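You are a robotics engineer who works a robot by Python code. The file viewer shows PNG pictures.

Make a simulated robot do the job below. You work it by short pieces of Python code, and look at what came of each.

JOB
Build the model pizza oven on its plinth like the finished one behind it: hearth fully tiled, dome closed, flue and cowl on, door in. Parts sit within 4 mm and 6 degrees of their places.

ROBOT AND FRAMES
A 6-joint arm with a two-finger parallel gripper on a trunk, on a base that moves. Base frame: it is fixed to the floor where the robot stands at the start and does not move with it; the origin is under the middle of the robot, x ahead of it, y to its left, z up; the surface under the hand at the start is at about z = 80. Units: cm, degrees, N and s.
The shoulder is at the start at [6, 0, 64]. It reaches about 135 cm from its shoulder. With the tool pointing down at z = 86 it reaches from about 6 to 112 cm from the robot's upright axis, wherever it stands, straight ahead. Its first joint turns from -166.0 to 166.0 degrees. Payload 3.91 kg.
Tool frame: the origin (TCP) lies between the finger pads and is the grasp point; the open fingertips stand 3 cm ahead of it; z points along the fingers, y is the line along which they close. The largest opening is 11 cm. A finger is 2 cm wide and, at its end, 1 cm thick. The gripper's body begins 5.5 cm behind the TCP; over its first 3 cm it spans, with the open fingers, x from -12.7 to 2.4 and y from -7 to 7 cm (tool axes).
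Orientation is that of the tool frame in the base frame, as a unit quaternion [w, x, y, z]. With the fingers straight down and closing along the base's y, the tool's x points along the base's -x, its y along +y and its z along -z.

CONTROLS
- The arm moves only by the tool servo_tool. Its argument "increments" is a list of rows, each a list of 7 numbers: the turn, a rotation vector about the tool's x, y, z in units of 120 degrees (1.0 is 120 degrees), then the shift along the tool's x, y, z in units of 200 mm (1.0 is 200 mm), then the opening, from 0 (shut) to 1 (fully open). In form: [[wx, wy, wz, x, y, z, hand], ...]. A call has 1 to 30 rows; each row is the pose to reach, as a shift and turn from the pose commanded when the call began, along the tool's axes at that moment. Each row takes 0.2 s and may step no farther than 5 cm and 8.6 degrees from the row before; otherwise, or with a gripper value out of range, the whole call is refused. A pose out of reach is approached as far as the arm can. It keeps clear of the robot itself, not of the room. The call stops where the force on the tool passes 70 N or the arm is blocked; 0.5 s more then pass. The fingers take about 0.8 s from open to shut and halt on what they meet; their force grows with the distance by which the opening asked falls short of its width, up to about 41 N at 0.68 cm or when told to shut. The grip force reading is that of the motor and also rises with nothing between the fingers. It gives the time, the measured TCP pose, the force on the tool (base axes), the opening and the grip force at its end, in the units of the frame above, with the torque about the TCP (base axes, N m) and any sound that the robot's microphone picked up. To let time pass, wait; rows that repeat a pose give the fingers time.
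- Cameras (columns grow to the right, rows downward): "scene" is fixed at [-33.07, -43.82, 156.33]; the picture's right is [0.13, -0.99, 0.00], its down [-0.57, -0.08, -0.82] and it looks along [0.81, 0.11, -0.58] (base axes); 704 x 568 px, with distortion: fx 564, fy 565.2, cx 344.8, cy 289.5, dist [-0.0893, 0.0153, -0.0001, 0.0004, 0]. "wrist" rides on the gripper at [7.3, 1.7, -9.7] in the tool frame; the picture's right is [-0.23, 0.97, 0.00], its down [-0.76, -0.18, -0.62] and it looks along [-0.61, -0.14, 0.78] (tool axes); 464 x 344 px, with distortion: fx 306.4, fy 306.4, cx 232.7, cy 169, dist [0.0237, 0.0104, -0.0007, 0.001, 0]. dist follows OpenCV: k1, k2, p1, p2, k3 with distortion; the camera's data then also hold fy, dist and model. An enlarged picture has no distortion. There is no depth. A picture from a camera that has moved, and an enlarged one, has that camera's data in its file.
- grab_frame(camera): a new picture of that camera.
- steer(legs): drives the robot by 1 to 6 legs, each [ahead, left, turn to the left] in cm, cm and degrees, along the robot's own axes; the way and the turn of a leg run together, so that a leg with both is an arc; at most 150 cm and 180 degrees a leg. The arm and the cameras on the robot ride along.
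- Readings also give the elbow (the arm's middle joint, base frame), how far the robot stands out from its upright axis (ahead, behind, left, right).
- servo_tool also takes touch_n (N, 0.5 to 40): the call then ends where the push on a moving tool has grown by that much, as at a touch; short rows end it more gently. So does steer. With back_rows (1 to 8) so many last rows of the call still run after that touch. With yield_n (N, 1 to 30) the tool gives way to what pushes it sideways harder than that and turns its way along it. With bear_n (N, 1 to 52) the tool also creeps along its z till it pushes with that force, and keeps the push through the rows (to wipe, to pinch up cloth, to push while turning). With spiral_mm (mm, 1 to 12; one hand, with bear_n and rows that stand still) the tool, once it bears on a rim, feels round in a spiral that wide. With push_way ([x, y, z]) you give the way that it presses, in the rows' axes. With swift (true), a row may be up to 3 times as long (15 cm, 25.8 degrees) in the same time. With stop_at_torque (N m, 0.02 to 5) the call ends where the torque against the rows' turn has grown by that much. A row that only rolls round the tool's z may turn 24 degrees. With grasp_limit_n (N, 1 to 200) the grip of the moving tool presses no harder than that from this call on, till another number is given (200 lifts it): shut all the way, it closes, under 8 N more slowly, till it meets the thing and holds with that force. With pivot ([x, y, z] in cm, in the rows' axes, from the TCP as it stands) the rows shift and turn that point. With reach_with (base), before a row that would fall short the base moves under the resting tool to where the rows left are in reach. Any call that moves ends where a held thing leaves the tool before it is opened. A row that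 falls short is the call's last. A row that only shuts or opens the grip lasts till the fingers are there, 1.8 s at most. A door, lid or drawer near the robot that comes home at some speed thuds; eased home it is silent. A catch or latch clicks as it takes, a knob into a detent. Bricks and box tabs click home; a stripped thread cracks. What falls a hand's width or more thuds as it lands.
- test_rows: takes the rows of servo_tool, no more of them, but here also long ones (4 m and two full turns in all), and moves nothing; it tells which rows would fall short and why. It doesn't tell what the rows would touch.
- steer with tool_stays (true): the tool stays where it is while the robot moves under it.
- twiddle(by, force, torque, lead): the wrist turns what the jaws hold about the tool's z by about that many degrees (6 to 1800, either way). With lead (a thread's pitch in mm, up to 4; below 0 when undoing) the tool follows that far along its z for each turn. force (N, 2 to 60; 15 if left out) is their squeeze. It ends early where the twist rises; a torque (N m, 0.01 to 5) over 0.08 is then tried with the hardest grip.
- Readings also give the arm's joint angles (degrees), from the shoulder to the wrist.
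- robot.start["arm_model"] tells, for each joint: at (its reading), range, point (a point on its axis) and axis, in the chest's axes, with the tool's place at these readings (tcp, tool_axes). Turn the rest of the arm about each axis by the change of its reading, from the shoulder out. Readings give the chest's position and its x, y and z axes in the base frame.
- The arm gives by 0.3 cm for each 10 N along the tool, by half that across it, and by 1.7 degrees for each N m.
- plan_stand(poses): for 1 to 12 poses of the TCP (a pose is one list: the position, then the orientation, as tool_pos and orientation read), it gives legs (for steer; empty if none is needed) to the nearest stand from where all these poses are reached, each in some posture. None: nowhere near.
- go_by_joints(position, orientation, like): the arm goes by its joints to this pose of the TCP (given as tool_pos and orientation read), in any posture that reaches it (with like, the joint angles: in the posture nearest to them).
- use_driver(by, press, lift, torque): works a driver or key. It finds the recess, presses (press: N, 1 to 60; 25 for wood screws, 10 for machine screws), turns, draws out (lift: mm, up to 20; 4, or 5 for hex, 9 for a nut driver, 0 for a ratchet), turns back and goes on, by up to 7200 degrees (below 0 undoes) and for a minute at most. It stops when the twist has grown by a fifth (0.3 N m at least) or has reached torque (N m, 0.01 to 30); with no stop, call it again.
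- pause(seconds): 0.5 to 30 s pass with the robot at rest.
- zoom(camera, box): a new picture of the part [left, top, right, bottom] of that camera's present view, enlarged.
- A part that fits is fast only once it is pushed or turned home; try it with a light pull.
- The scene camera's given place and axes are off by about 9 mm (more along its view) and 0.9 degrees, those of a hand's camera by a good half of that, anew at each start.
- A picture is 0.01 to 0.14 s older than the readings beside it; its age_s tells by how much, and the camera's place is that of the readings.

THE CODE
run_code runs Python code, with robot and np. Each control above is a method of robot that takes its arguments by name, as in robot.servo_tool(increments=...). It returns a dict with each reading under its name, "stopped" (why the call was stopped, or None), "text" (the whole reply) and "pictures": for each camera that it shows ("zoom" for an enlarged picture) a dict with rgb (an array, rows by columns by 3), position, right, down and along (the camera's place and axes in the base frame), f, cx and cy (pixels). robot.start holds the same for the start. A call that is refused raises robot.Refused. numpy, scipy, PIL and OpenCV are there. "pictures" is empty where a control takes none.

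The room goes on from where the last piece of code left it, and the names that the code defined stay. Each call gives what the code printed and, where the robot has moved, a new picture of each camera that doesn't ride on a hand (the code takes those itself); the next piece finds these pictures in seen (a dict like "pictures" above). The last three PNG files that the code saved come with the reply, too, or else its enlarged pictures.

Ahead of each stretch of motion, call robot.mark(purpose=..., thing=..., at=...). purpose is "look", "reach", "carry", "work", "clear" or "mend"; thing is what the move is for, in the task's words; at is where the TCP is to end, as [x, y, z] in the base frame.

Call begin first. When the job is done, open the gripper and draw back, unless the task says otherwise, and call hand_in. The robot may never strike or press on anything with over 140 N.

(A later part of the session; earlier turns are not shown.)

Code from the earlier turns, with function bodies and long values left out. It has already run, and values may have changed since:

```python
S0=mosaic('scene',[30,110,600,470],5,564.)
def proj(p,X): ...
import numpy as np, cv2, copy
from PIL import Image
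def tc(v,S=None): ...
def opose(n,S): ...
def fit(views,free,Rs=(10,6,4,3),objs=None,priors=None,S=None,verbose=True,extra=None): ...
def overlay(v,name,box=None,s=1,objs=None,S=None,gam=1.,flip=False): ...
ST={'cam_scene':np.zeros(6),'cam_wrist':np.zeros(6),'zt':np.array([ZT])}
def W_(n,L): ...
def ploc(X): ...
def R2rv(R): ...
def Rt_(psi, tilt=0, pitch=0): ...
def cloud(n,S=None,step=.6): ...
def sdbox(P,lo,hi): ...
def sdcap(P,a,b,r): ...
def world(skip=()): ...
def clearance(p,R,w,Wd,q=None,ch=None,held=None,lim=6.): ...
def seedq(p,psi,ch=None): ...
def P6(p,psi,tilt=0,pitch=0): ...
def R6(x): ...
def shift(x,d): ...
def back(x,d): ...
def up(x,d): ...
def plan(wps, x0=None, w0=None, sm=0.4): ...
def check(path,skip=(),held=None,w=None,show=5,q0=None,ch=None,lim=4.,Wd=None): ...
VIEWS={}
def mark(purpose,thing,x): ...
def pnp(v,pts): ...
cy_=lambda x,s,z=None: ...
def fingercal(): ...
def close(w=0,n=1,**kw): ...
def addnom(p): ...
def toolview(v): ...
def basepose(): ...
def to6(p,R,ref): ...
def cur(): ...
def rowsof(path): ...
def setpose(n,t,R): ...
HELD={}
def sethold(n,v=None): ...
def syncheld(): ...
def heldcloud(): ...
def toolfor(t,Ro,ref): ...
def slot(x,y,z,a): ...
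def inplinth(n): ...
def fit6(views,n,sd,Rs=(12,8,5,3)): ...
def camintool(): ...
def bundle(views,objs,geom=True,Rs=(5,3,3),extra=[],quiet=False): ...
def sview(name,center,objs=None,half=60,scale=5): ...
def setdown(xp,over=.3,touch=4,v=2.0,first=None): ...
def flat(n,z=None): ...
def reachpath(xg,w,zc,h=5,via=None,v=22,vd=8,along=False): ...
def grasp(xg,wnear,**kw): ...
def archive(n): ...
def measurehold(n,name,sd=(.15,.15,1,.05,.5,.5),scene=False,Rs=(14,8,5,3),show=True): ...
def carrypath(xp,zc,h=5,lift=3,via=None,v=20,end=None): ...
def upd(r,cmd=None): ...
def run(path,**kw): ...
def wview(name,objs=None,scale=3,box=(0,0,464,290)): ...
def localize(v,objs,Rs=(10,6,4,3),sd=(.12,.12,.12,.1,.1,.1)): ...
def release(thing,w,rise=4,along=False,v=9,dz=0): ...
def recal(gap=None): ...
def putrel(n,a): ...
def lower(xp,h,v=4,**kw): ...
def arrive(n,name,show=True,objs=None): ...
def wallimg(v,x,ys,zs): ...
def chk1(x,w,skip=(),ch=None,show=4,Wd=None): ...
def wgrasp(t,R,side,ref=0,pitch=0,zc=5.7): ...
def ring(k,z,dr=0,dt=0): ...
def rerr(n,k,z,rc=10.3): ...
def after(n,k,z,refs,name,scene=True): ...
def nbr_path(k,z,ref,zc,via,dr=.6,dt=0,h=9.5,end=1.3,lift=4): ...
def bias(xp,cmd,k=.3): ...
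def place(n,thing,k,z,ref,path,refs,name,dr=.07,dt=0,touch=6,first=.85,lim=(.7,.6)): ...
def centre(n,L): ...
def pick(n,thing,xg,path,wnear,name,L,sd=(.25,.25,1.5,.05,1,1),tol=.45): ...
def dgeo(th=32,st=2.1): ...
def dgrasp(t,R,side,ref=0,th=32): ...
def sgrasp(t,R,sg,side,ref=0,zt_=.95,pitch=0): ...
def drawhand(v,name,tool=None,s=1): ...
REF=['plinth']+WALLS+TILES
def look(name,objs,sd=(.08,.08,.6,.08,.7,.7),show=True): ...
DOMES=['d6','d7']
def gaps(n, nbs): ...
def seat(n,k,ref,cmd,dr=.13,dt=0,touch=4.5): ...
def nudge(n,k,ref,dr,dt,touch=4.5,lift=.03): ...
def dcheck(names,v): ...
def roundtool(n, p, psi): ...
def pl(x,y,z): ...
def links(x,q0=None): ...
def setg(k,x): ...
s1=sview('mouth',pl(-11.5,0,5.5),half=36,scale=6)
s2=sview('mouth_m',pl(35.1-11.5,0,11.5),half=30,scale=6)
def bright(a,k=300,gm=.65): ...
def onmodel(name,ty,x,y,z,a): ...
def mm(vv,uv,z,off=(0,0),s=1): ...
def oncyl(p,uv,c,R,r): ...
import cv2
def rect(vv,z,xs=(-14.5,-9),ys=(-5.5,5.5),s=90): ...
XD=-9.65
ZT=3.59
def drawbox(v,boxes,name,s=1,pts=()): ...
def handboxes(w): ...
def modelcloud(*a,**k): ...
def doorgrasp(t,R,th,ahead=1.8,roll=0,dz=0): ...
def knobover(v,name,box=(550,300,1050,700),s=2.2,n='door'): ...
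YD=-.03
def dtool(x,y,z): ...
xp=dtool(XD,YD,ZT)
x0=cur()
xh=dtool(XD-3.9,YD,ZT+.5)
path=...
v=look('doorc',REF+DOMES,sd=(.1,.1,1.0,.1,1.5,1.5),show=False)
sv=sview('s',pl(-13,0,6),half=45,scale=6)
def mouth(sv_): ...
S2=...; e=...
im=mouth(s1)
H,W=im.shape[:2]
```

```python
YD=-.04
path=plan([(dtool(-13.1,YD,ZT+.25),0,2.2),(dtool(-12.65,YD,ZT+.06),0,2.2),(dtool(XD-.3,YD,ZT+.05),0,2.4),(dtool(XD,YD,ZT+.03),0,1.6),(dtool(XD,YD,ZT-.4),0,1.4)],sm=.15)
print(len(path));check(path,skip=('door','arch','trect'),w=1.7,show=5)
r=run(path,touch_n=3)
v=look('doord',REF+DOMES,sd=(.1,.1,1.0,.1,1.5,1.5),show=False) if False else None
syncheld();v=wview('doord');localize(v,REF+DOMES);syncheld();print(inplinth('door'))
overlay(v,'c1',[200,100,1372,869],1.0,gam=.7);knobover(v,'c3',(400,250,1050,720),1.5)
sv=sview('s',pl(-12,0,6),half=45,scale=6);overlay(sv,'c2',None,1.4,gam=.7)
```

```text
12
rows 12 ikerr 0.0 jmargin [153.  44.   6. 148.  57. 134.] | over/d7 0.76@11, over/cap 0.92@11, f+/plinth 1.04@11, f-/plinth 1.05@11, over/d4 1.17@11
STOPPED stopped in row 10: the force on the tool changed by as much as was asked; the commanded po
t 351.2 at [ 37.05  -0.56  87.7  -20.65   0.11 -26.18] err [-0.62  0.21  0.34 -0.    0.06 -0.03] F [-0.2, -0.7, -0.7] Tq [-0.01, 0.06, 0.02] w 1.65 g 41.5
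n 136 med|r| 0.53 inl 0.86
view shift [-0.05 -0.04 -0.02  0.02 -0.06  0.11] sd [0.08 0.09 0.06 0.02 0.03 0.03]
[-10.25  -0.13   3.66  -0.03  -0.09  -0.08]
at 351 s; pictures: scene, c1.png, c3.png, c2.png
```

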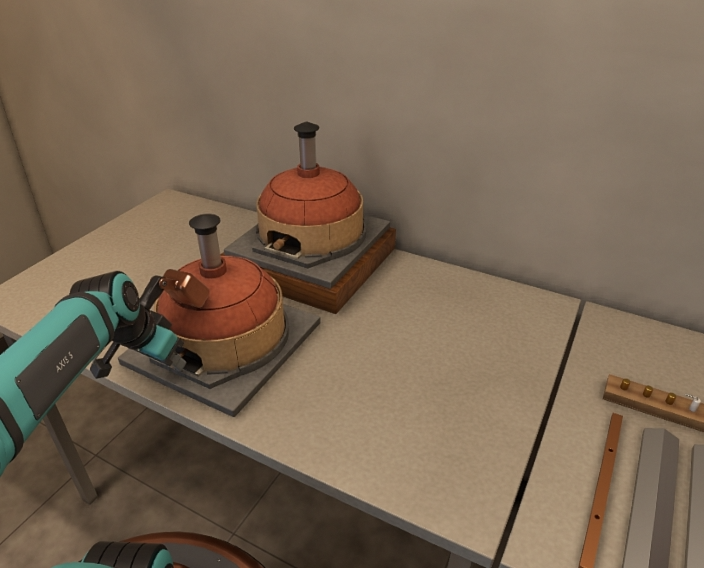

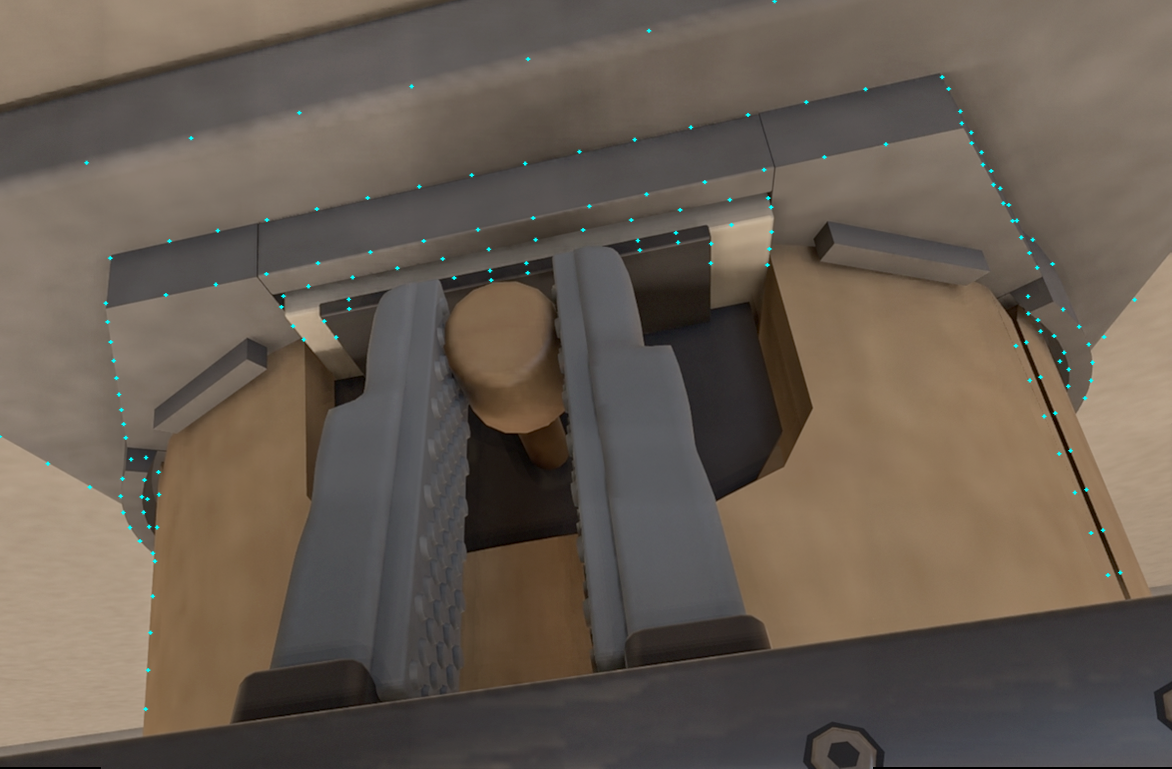

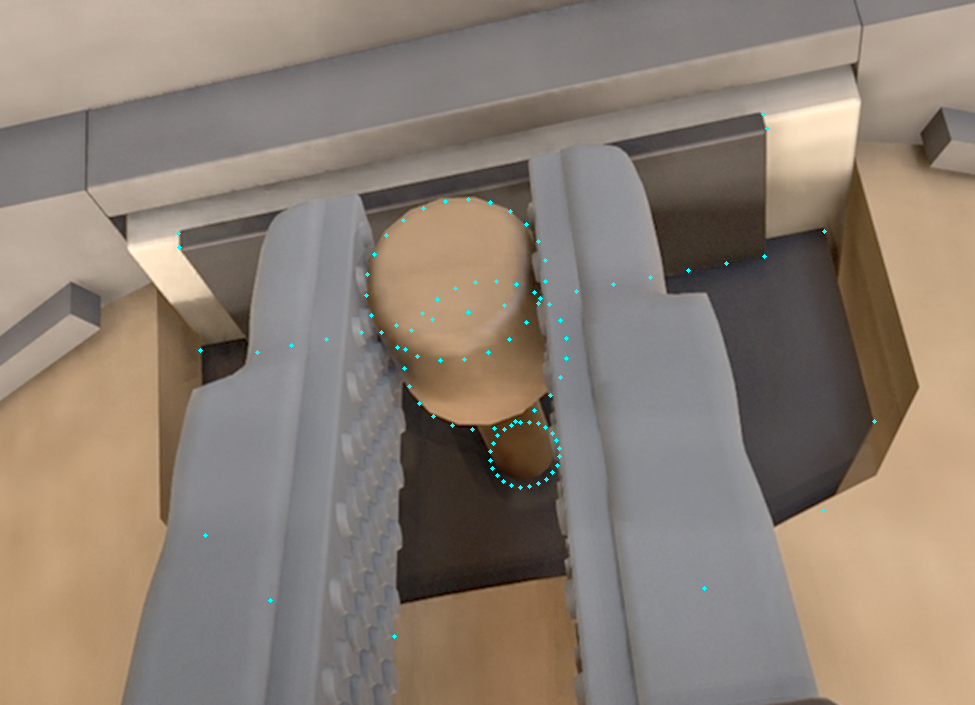

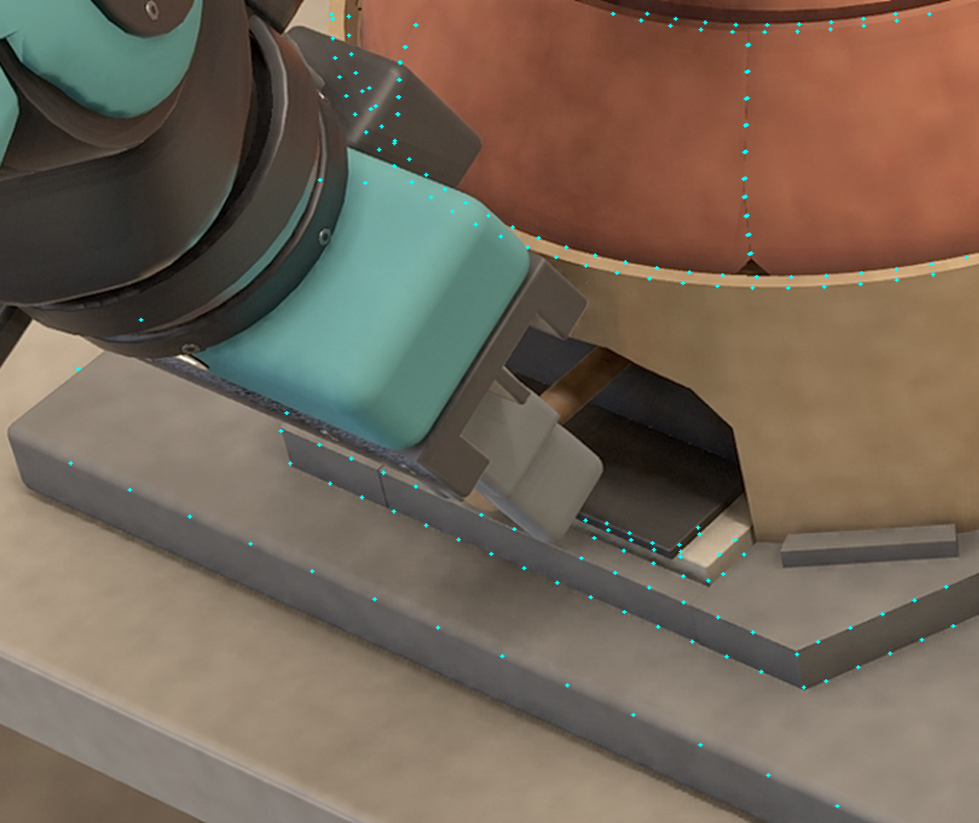

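```python
print(r['text'])
print([ (ploc(x[:3])-ploc(xp[:3])).round(2).tolist() for x in path])
sv2=sview('s',pl(-9,0,14),half=50,scale=6);Image.fromarray(bright(sv2['rgb'])).resize((int(sv2['rgb'].shape[1]*1.3),int(sv2['rgb'].shape[0]*1.3)),Image.LANCZOS).save('m1.png')
for n in ['arch','d7','d4','cap','trect','w5']:
    S2=dict(ST);e=ST['o_'+n].copy();S2['o_'+n]=e.copy();fit([sv,sv2,v],[('o_'+n,[0,1,2])],Rs=(6,4,3),objs=[n],S=S2,priors={'o_'+n:(e.copy(),np.array([.3,.3,1]+[1]*(len(e)-3)))},verbose=False);print(n,(S2['o_'+n]-e).round(2))
check(np.array([np.r_[cur(),1.7]]),skip=('door','trect'),w=1.7,show=10)
```

```text
clock: 351.2
tool_pos: [36.92, -0.61, 87.65]
orientation: [0.222, 0.174, 0.958, -0.042]
force: [-0.2, -0.7, -0.7]
torque: [-0.01, 0.06, 0.02]
width: 1.65
gripper_force: 41.5
joint angles: [-6.7, -36.7, 0.0, 140.0, -14.6, 54.0, 33.6]
elbow: [-25.4, -3.54, 114.43]
joints allow a turn about the tool's z of: [130.0, -200.0]
robot x, y, heading: [0.2, -0.01, 0.2]
stands out: [46.8, 34.0, 30.5, 30.5]
chest position: [6.09, -0.06, 63.9]
chest axes: [[1.0, 0.0, -0.0001], [0.0, 1.0, 0.0001], [0.0001, -0.0001, 1.0]]
stopped in row 10: the force on the tool changed by as much as was asked; the commanded pose now lies on the row's line, as far along as the tool got
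[[-3.75, -0.03, 0.54], [-3.43, -0.02, 0.26], [-3.05, -0.02, 0.09], [-2.61, -0.02, 0.06], [-2.15, -0.02, 0.06], [-1.69, -0.02, 0.06], [-1.23, -0.02, 0.05], [-0.77, -0.02, 0.05], [-0.32, -0.02, 0.05], [-0.02, -0.02, 0.01], [0.01, -0.02, -0.23], [0.01, -0.02, -0.4]]
arch [0.   0.04 0.79 0.  ]
d7 [ 0.03  0.01 -0.05  0.  ]
d4 [0.03 0.02 0.12 0.  ]
cap [ 0.04  0.01 -0.    0.  ]
trect [-0.01  0.02  0.24  0.  ]
w5 [0.02 0.02 0.   0.  ]
rows 1 ikerr 0.0 jmargin [157.  48.   7. 149.  61. 138.] | f+/arch 0.51@0, f-/arch 0.52@0, F+/arch 1.42@0, F-/arch 1.42@0, over/d7 1.46@0, over/cap 1.61@0, f+/plinth 1.73@0, f-/plinth 1.73@0, over/d4 1.88@0, over/d2 1.91@0
at 351 s; pictures: m1.png
```

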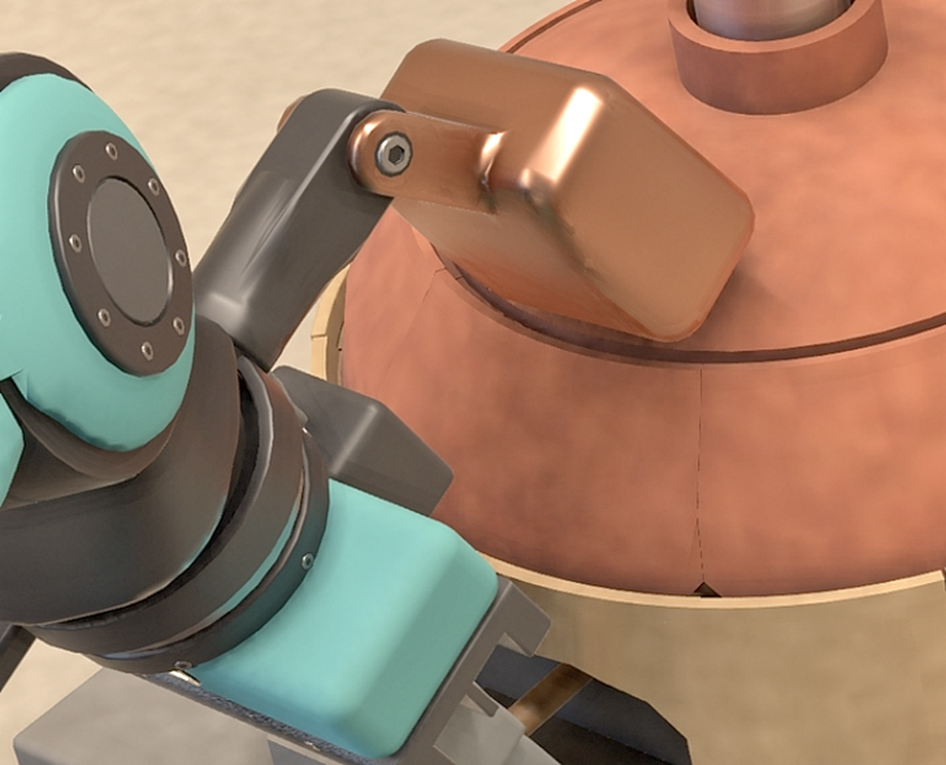

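```python
s1b=sview('mouth',pl(-11.5,0,5.5),half=36,scale=6)
a=s1['rgb'].astype(float).mean(2);b=s1b['rgb'].astype(float).mean(2);print(a.shape,b.shape)
def hp(x): return x-cv2.GaussianBlur(x,(0,0),6)
d=np.stack([hp(a),hp(b),hp(b)],-1)*5+128
Image.fromarray(np.clip(d,0,255).astype(np.uint8)).resize((int(a.shape[1]*1.6),int(a.shape[0]*1.6)),Image.LANCZOS).save('m1.png')
# views that see into the doorway
cand=[]
for nm,vv in VIEWS.items():
    ob='arch0' if 'arch0' in vv['objs'] else 'arch'
    if ob not in vv['objs']: continue
    p=tc(vv);t,R=opose(ob,ST);c=t+R@[9.3,0,4.6];o=R.T@(np.array(p['position'])-c);dep=(c-p['position'])@p['along']
    u=proj(p,np.array([c]))[0];H,W=vv['rgb'].shape[:2]
    if dep>3 and 60<u[0]<W-60 and 40<u[1]<H*.8: cand.append((round(float(np.degrees(np.arctan2(o[2],np.hypot(o[0],o[1]))))),nm,ob,o.round(0).tolist(),u.round(0).tolist()))
print(*sorted(cand)[:16],sep='\n')
```

```text
(593, 732) (593, 732)
(15, 'doorc', 'arch', [21.0, -1.0, 6.0], [784.0, 667.0])
(16, 'doord', 'arch', [17.0, -1.0, 5.0], [772.0, 654.0])
(37, 'M0', 'arch0', [-27.0, 46.0, 40.0], [1414.0, 922.0])
(43, 'ara', 'arch0', [3.0, 11.0, 10.0], [623.0, 431.0])
(43, 'w5h', 'arch0', [11.0, 10.0, 14.0], [64.0, 137.0])
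(44, 'arf', 'arch', [3.0, 10.0, 10.0], [634.0, 419.0])
(44, 'd7d', 'arch', [10.0, -6.0, 12.0], [703.0, 220.0])
(45, 'ard', 'arch', [3.0, 10.0, 11.0], [620.0, 399.0])
(45, 'are', 'arch', [3.0, 10.0, 11.0], [625.0, 398.0])
(46, 'arc', 'arch', [4.0, 10.0, 12.0], [570.0, 369.0])
(46, 'd7c', 'arch', [10.0, -6.0, 13.0], [709.0, 168.0])
(55, 'arg', 'arch', [3.0, 11.0, 15.0], [639.0, 237.0])
(76, 'flued', 'arch', [-7.0, 4.0, 30.0], [1028.0, 225.0])
(77, 'fluec', 'arch', [-7.0, 4.0, 32.0], [1008.0, 224.0])
(78, 'fluee', 'arch', [-7.0, 2.0, 35.0], [979.0, 163.0])
at 351 s; pictures: m1.png
```

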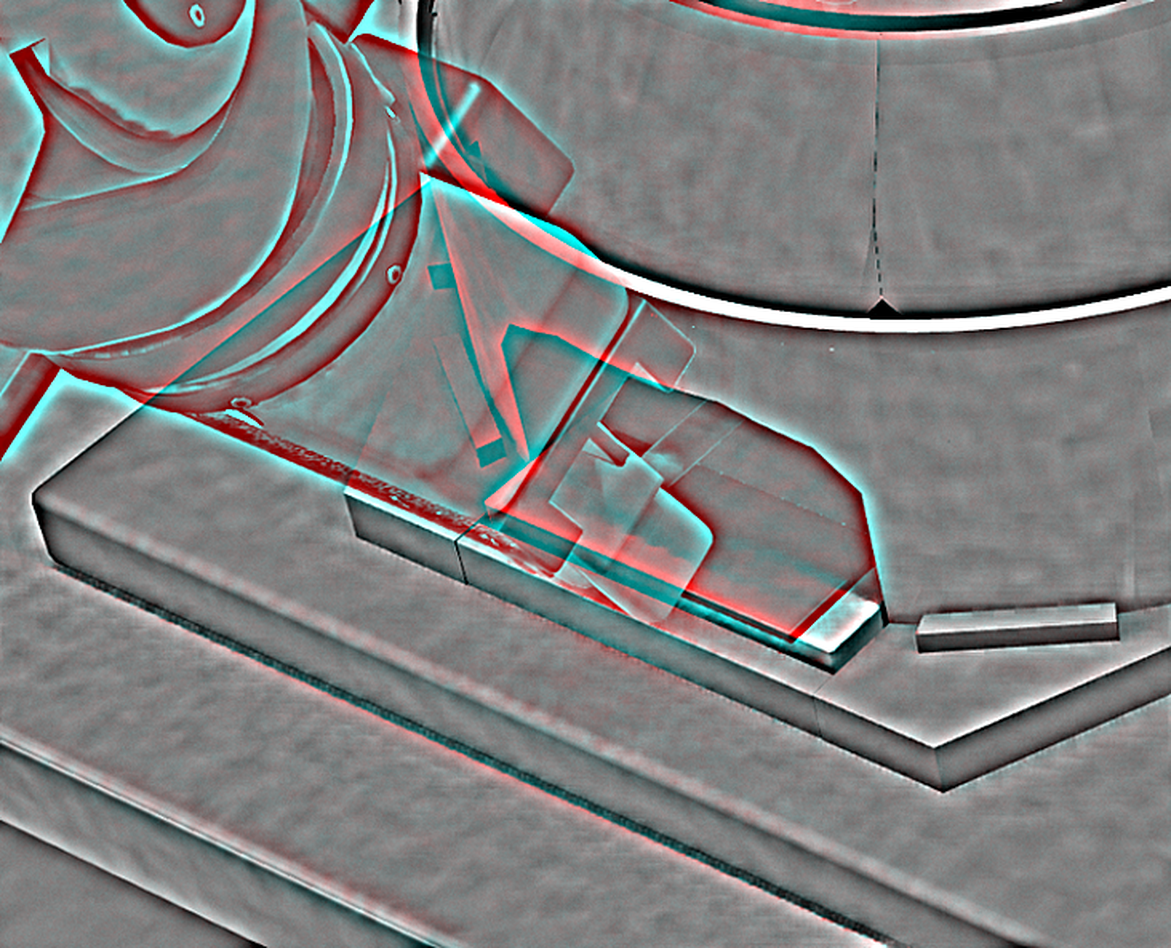

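```python
vv=VIEWS['M0'];p=tc(vv);t,R=opose('arch0',ST);u=proj(p,np.array([t+R@[9.3,0,3]]))[0].astype(int);print(u,vv['rgb'].shape)
a=vv['rgb'][max(0,u[1]-130):u[1]+130,max(0,u[0]-170):u[0]+170];Image.fromarray(bright(a)).resize((a.shape[1]*3,a.shape[0]*3),Image.LANCZOS).save('m1.png')
z=robot.zoom(camera='wrist',box=[200,130,340,235])['pictures']['zoom'];a=z['rgb'];print(a.shape)
Image.fromarray(bright(a,520,.6)).resize((1100,int(1100*a.shape[0]/a.shape[1])),Image.LANCZOS).save('m2.png')
p=tc(S0);u=proj(p,np.array([t+R@[9.3,0,3]]))[0].astype(int);print(u,S0['rgb'].shape)
a=S0['rgb'][max(0,u[1]-170):u[1]+170,max(0,u[0]-220):u[0]+220];Image.fromarray(bright(a)).resize((int(a.shape[1]*2.4),int(a.shape[0]*2.4)),Image.LANCZOS).save('m3.png')
```

```text
[1404  897] (1158, 1832, 3)
(348, 464, 3)
[779 541] (1878, 2946, 3)
at 351 s; pictures: m1.png, m2.png, m3.png
```

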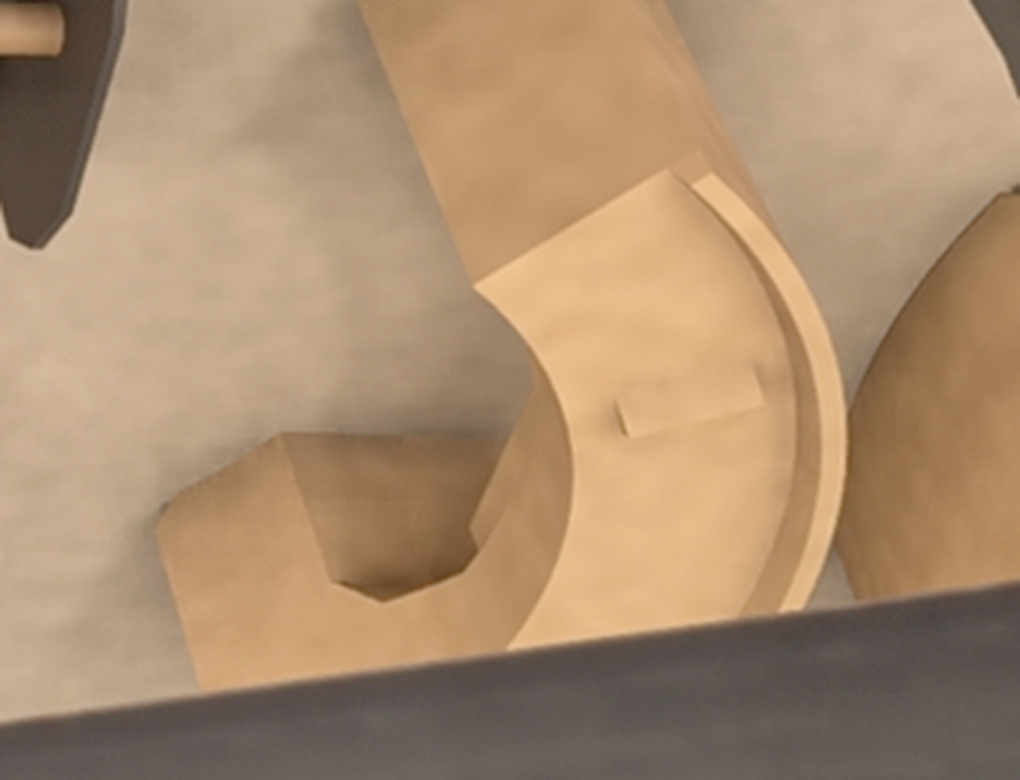

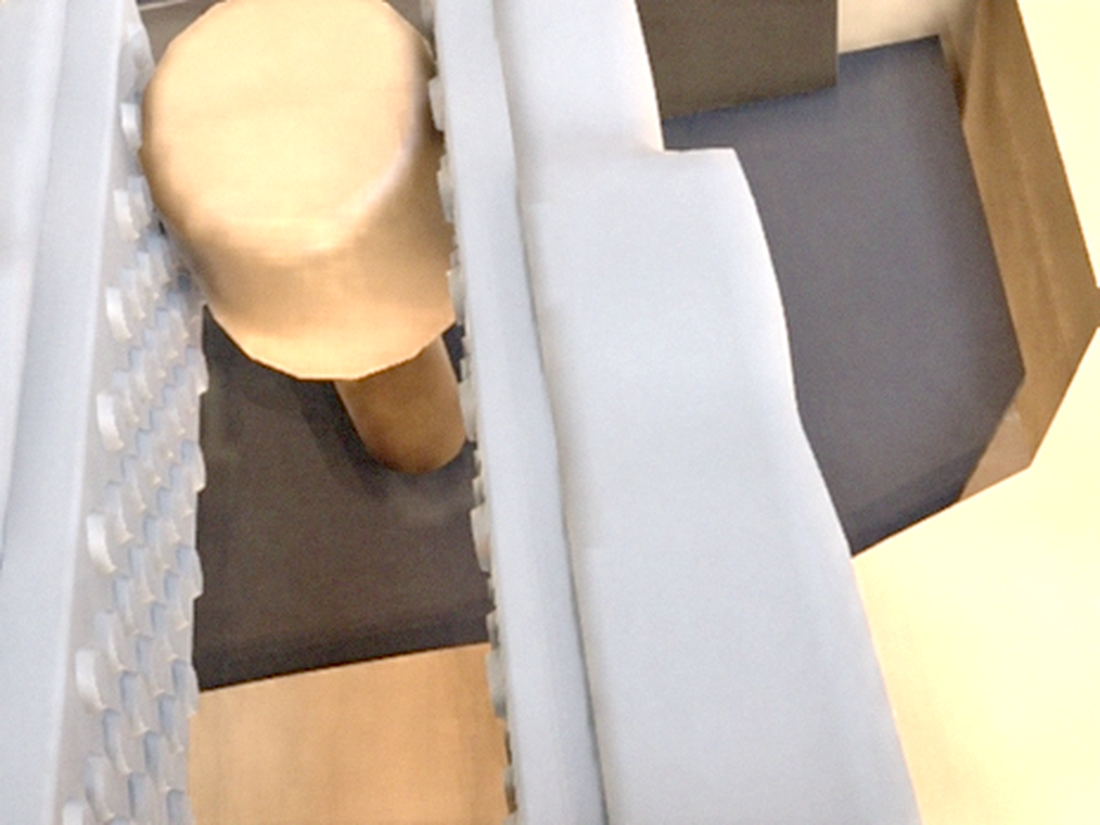

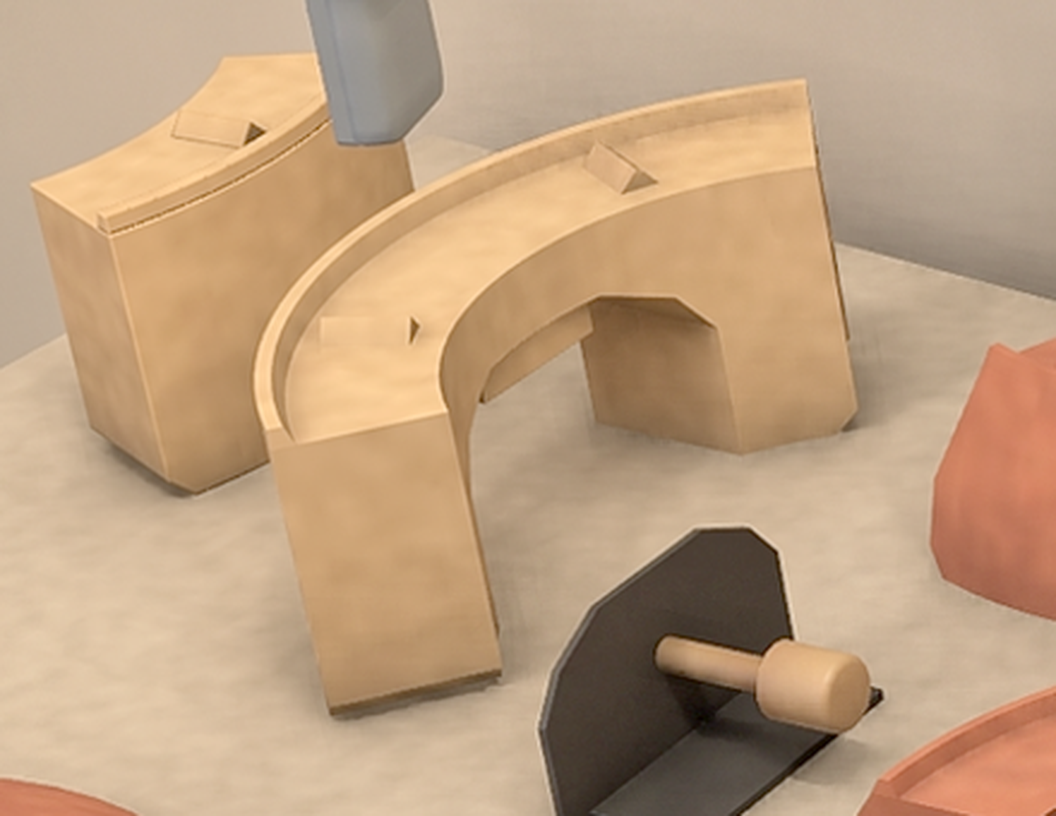

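```python
e=inplinth('door');x0=cur();x0[3:]=xp[3:]
def rel(dx,dy,dz): 
    x=x0.copy();x[:3]+=pl(dx,dy,dz)-pl(0,0,0);return np.r_[x,0]
dx=XD-e[0];dy=-.03-e[1];print(dx,dy)
path=np.array([rel(.05,dy*.3,.12),rel(dx*.45,dy*.7,.13),rel(dx*.8,dy,.12),rel(dx,dy,.10),rel(dx,dy,.02),rel(dx,dy,-.1),rel(dx,dy,-.2)])
r=run(path,touch_n=4)
syncheld();v=wview('doorf');localize(v,REF+DOMES);syncheld();print(inplinth('door'))
overlay(v,'c1',[200,100,1372,869],1.0,gam=.7)
sv=sview('s',pl(-12,0,6),half=45,scale=6);overlay(sv,'c2',None,1.4,gam=.7)
```

```text
0.6039833952344047 0.09509464528072442
STOPPED stopped in row 7: the force on the tool changed by as much as was asked; the commanded pos
t 353.4 at [ 37.65  -0.62  87.84 -20.69   0.15 -26.16] err [-0.03  0.14  0.23 -0.02  0.05 -0.07] F [-1.2, 0.0, -0.7] Tq [0.0, 0.05, -0.03] w 1.65 g 41.1
n 138 med|r| 0.43 inl 0.91
view shift [ 0.01 -0.02 -0.02  0.03 -0.06 -0.02] sd [0.08 0.09 0.06 0.02 0.03 0.03]
[-9.67  0.04  3.67 -0.07 -0.08 -0.02]
at 354 s; pictures: scene, c1.png, c2.png
```

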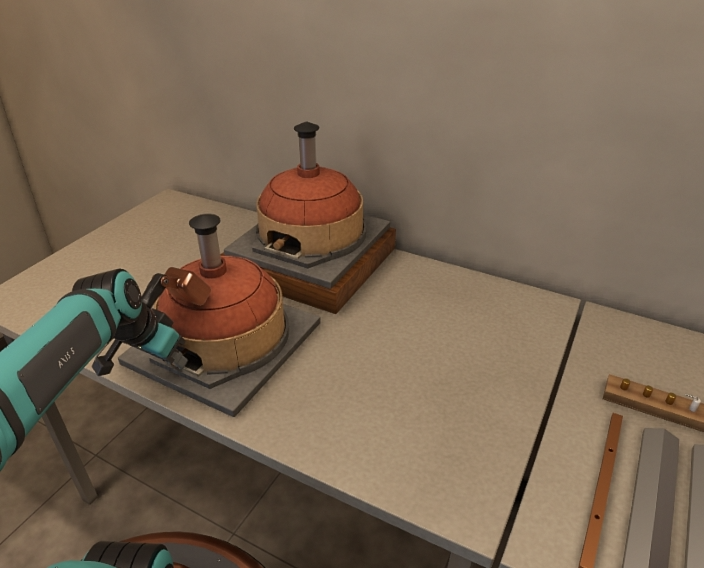

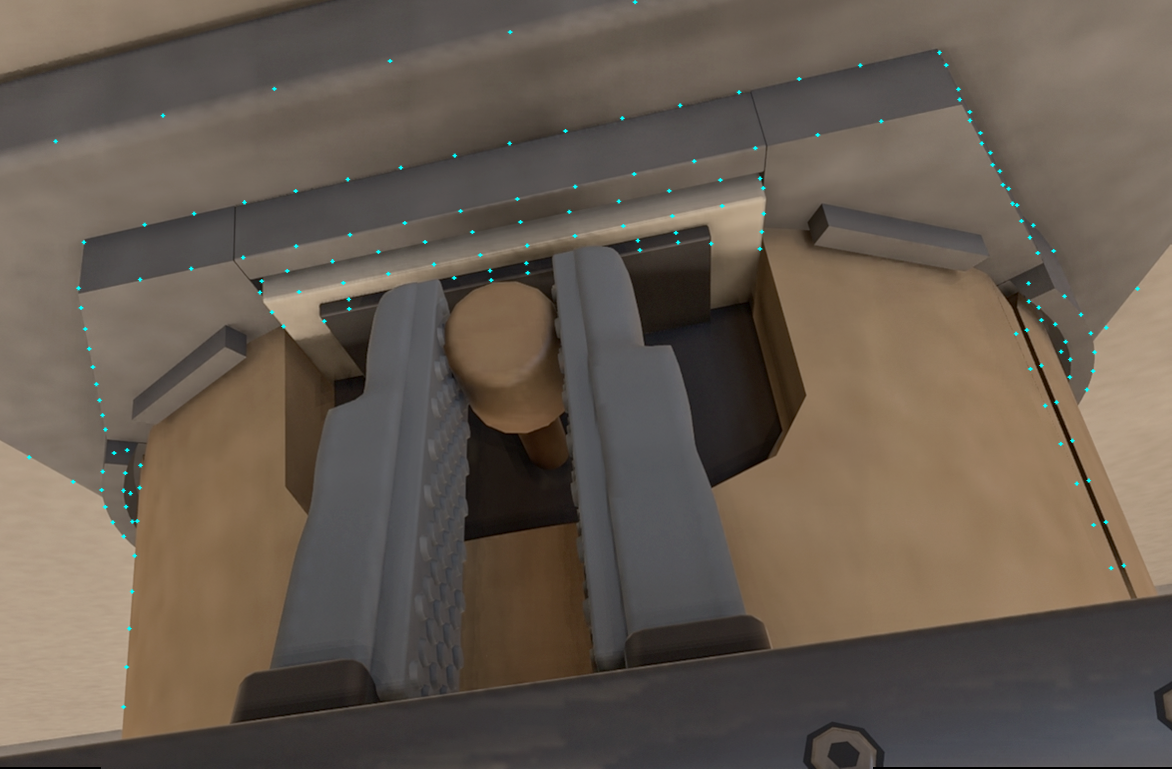

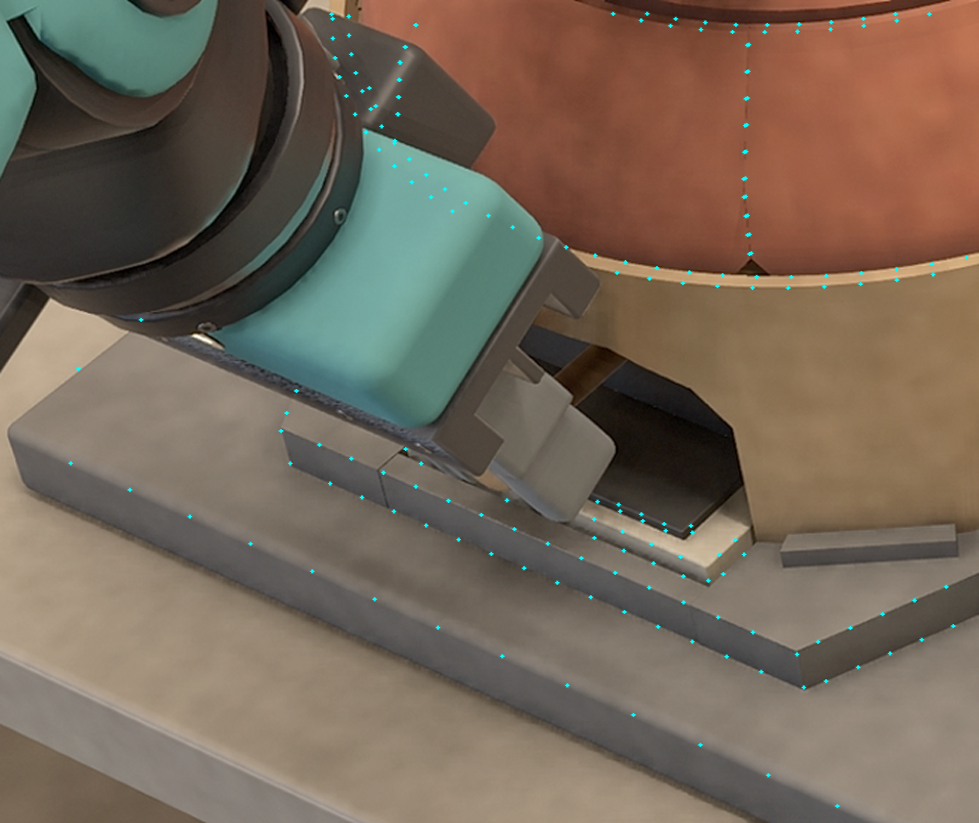

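```python
def rect2(vv,t,R,z,xs=(-14.5,-9),ys=(-5.5,5.5),s=90):
    X,Y=np.meshgrid(np.arange(xs[0],xs[1],1/s),np.arange(ys[1],ys[0],-1/s))
    P=np.stack([X,Y,np.full_like(X,z)],-1).reshape(-1,3)@R.T+t
    uv=np.array(proj(tc(vv),P)).reshape(X.shape+(-1,))[...,:2].astype(np.float32)
    im=bright(cv2.remap(vv['rgb'],uv[...,0],uv[...,1],cv2.INTER_CUBIC)).copy()
    for x in np.arange(np.ceil(xs[0]),xs[1],.5):
        u=int((x-xs[0])*s);im[::12,u]=(0,255,255);cv2.putText(im,'%.1f'%x,(u-18,14+14*(int(x*2)%2)),0,.4,(0,0,0),1)
    return im
tp,Rp=opose('plinth',ST)
Image.fromarray(np.hstack([rect2(v,tp,Rp,3.59),rect2(sv,tp,Rp,3.59),rect(s2,3.59)])).save('m1.png')
x0=cur();x1=back(x0,4);x2=up(back(x0,11),1);x2[5]=-22
a=np.array([np.r_[x0,1.9],np.r_[x0,2.6],np.r_[x0,3.2]]);b=plan([(x1,3.4,8),(x2,8,14)],x0=x0,w0=3.2,sm=.2);path=np.vstack([a,b]);print(x2,len(path))
check(path,skip=('arch',),show=8);print(robot.test_rows(increments=[[float(a) for a in row] for row in rowsof(path)])['text'])
```

```text
[ 33.15   1.05  98.7  -20.71   0.13 -22.  ] 10
rows 10 ikerr 0.01 jmargin [153.  44.   8. 149.  43. 138.] | f+/door 0.01@0, f-/door 0.11@0, F+/door 0.36@0, F-/door 0.42@0, over/d7 1.2@0, over/cap 1.35@0, f-/trect 1.43@0, f+/trect 1.43@0
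every row is in reach
at 354 s; pictures: scene, m1.png
```

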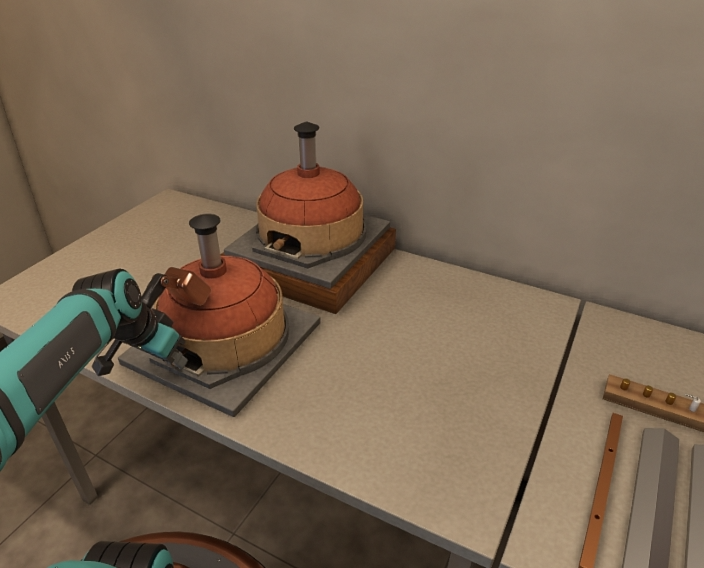

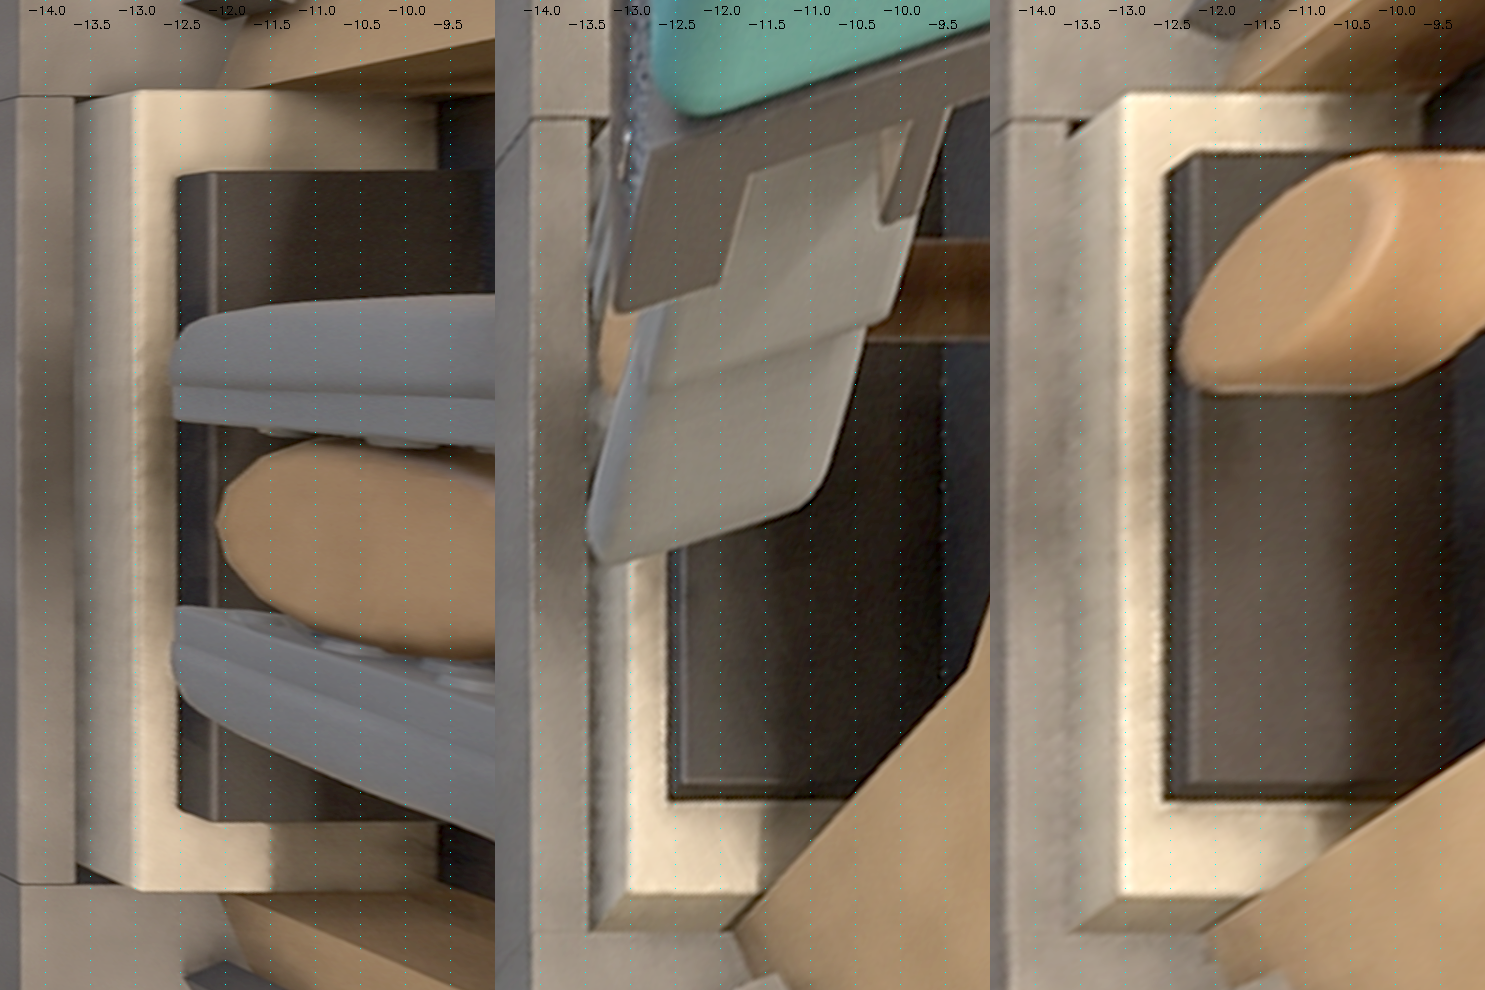

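```python
mark('clear','door',x2);r=run(path)
flat('door',ZT);HELD.clear()
v=wview('final');localize(v,REF+DOMES)
Image.fromarray(bright(v['rgb'],270,.8)).resize((1100,697),Image.LANCZOS).save('m1.png')
sv=sview('s',pl(8,0,15),half=125,scale=4);Image.fromarray(bright(sv['rgb'],270,.8)).save('m2.png');print(sv['rgb'].shape)
sd_=sview('s',pl(-12,0,6),half=45,scale=6)
Image.fromarray(np.hstack([rect2(v,tp,Rp,3.59),rect2(sd_,tp,Rp,3.59),rect(s2,3.59)])).save('m3.png')
```

```text
t 356.5 at [ 33.12   1.08  98.53 -20.68  -0.1  -21.97] err [-0.03  0.02 -0.16  0.03 -0.23  0.03] F [0.5, 0.3, 0.6] Tq [-0.02, -0.02, -0.01] w 7.99 g 0.1
n 293 med|r| 0.46 inl 0.96
view shift [ 0.13 -0.11 -0.06  0.06 -0.02 -0.  ] sd [0.06 0.07 0.07 0.03 0.04 0.03]
(821, 1020, 3)
at 356 s; pictures: scene, m1.png, m2.png, m3.png
```

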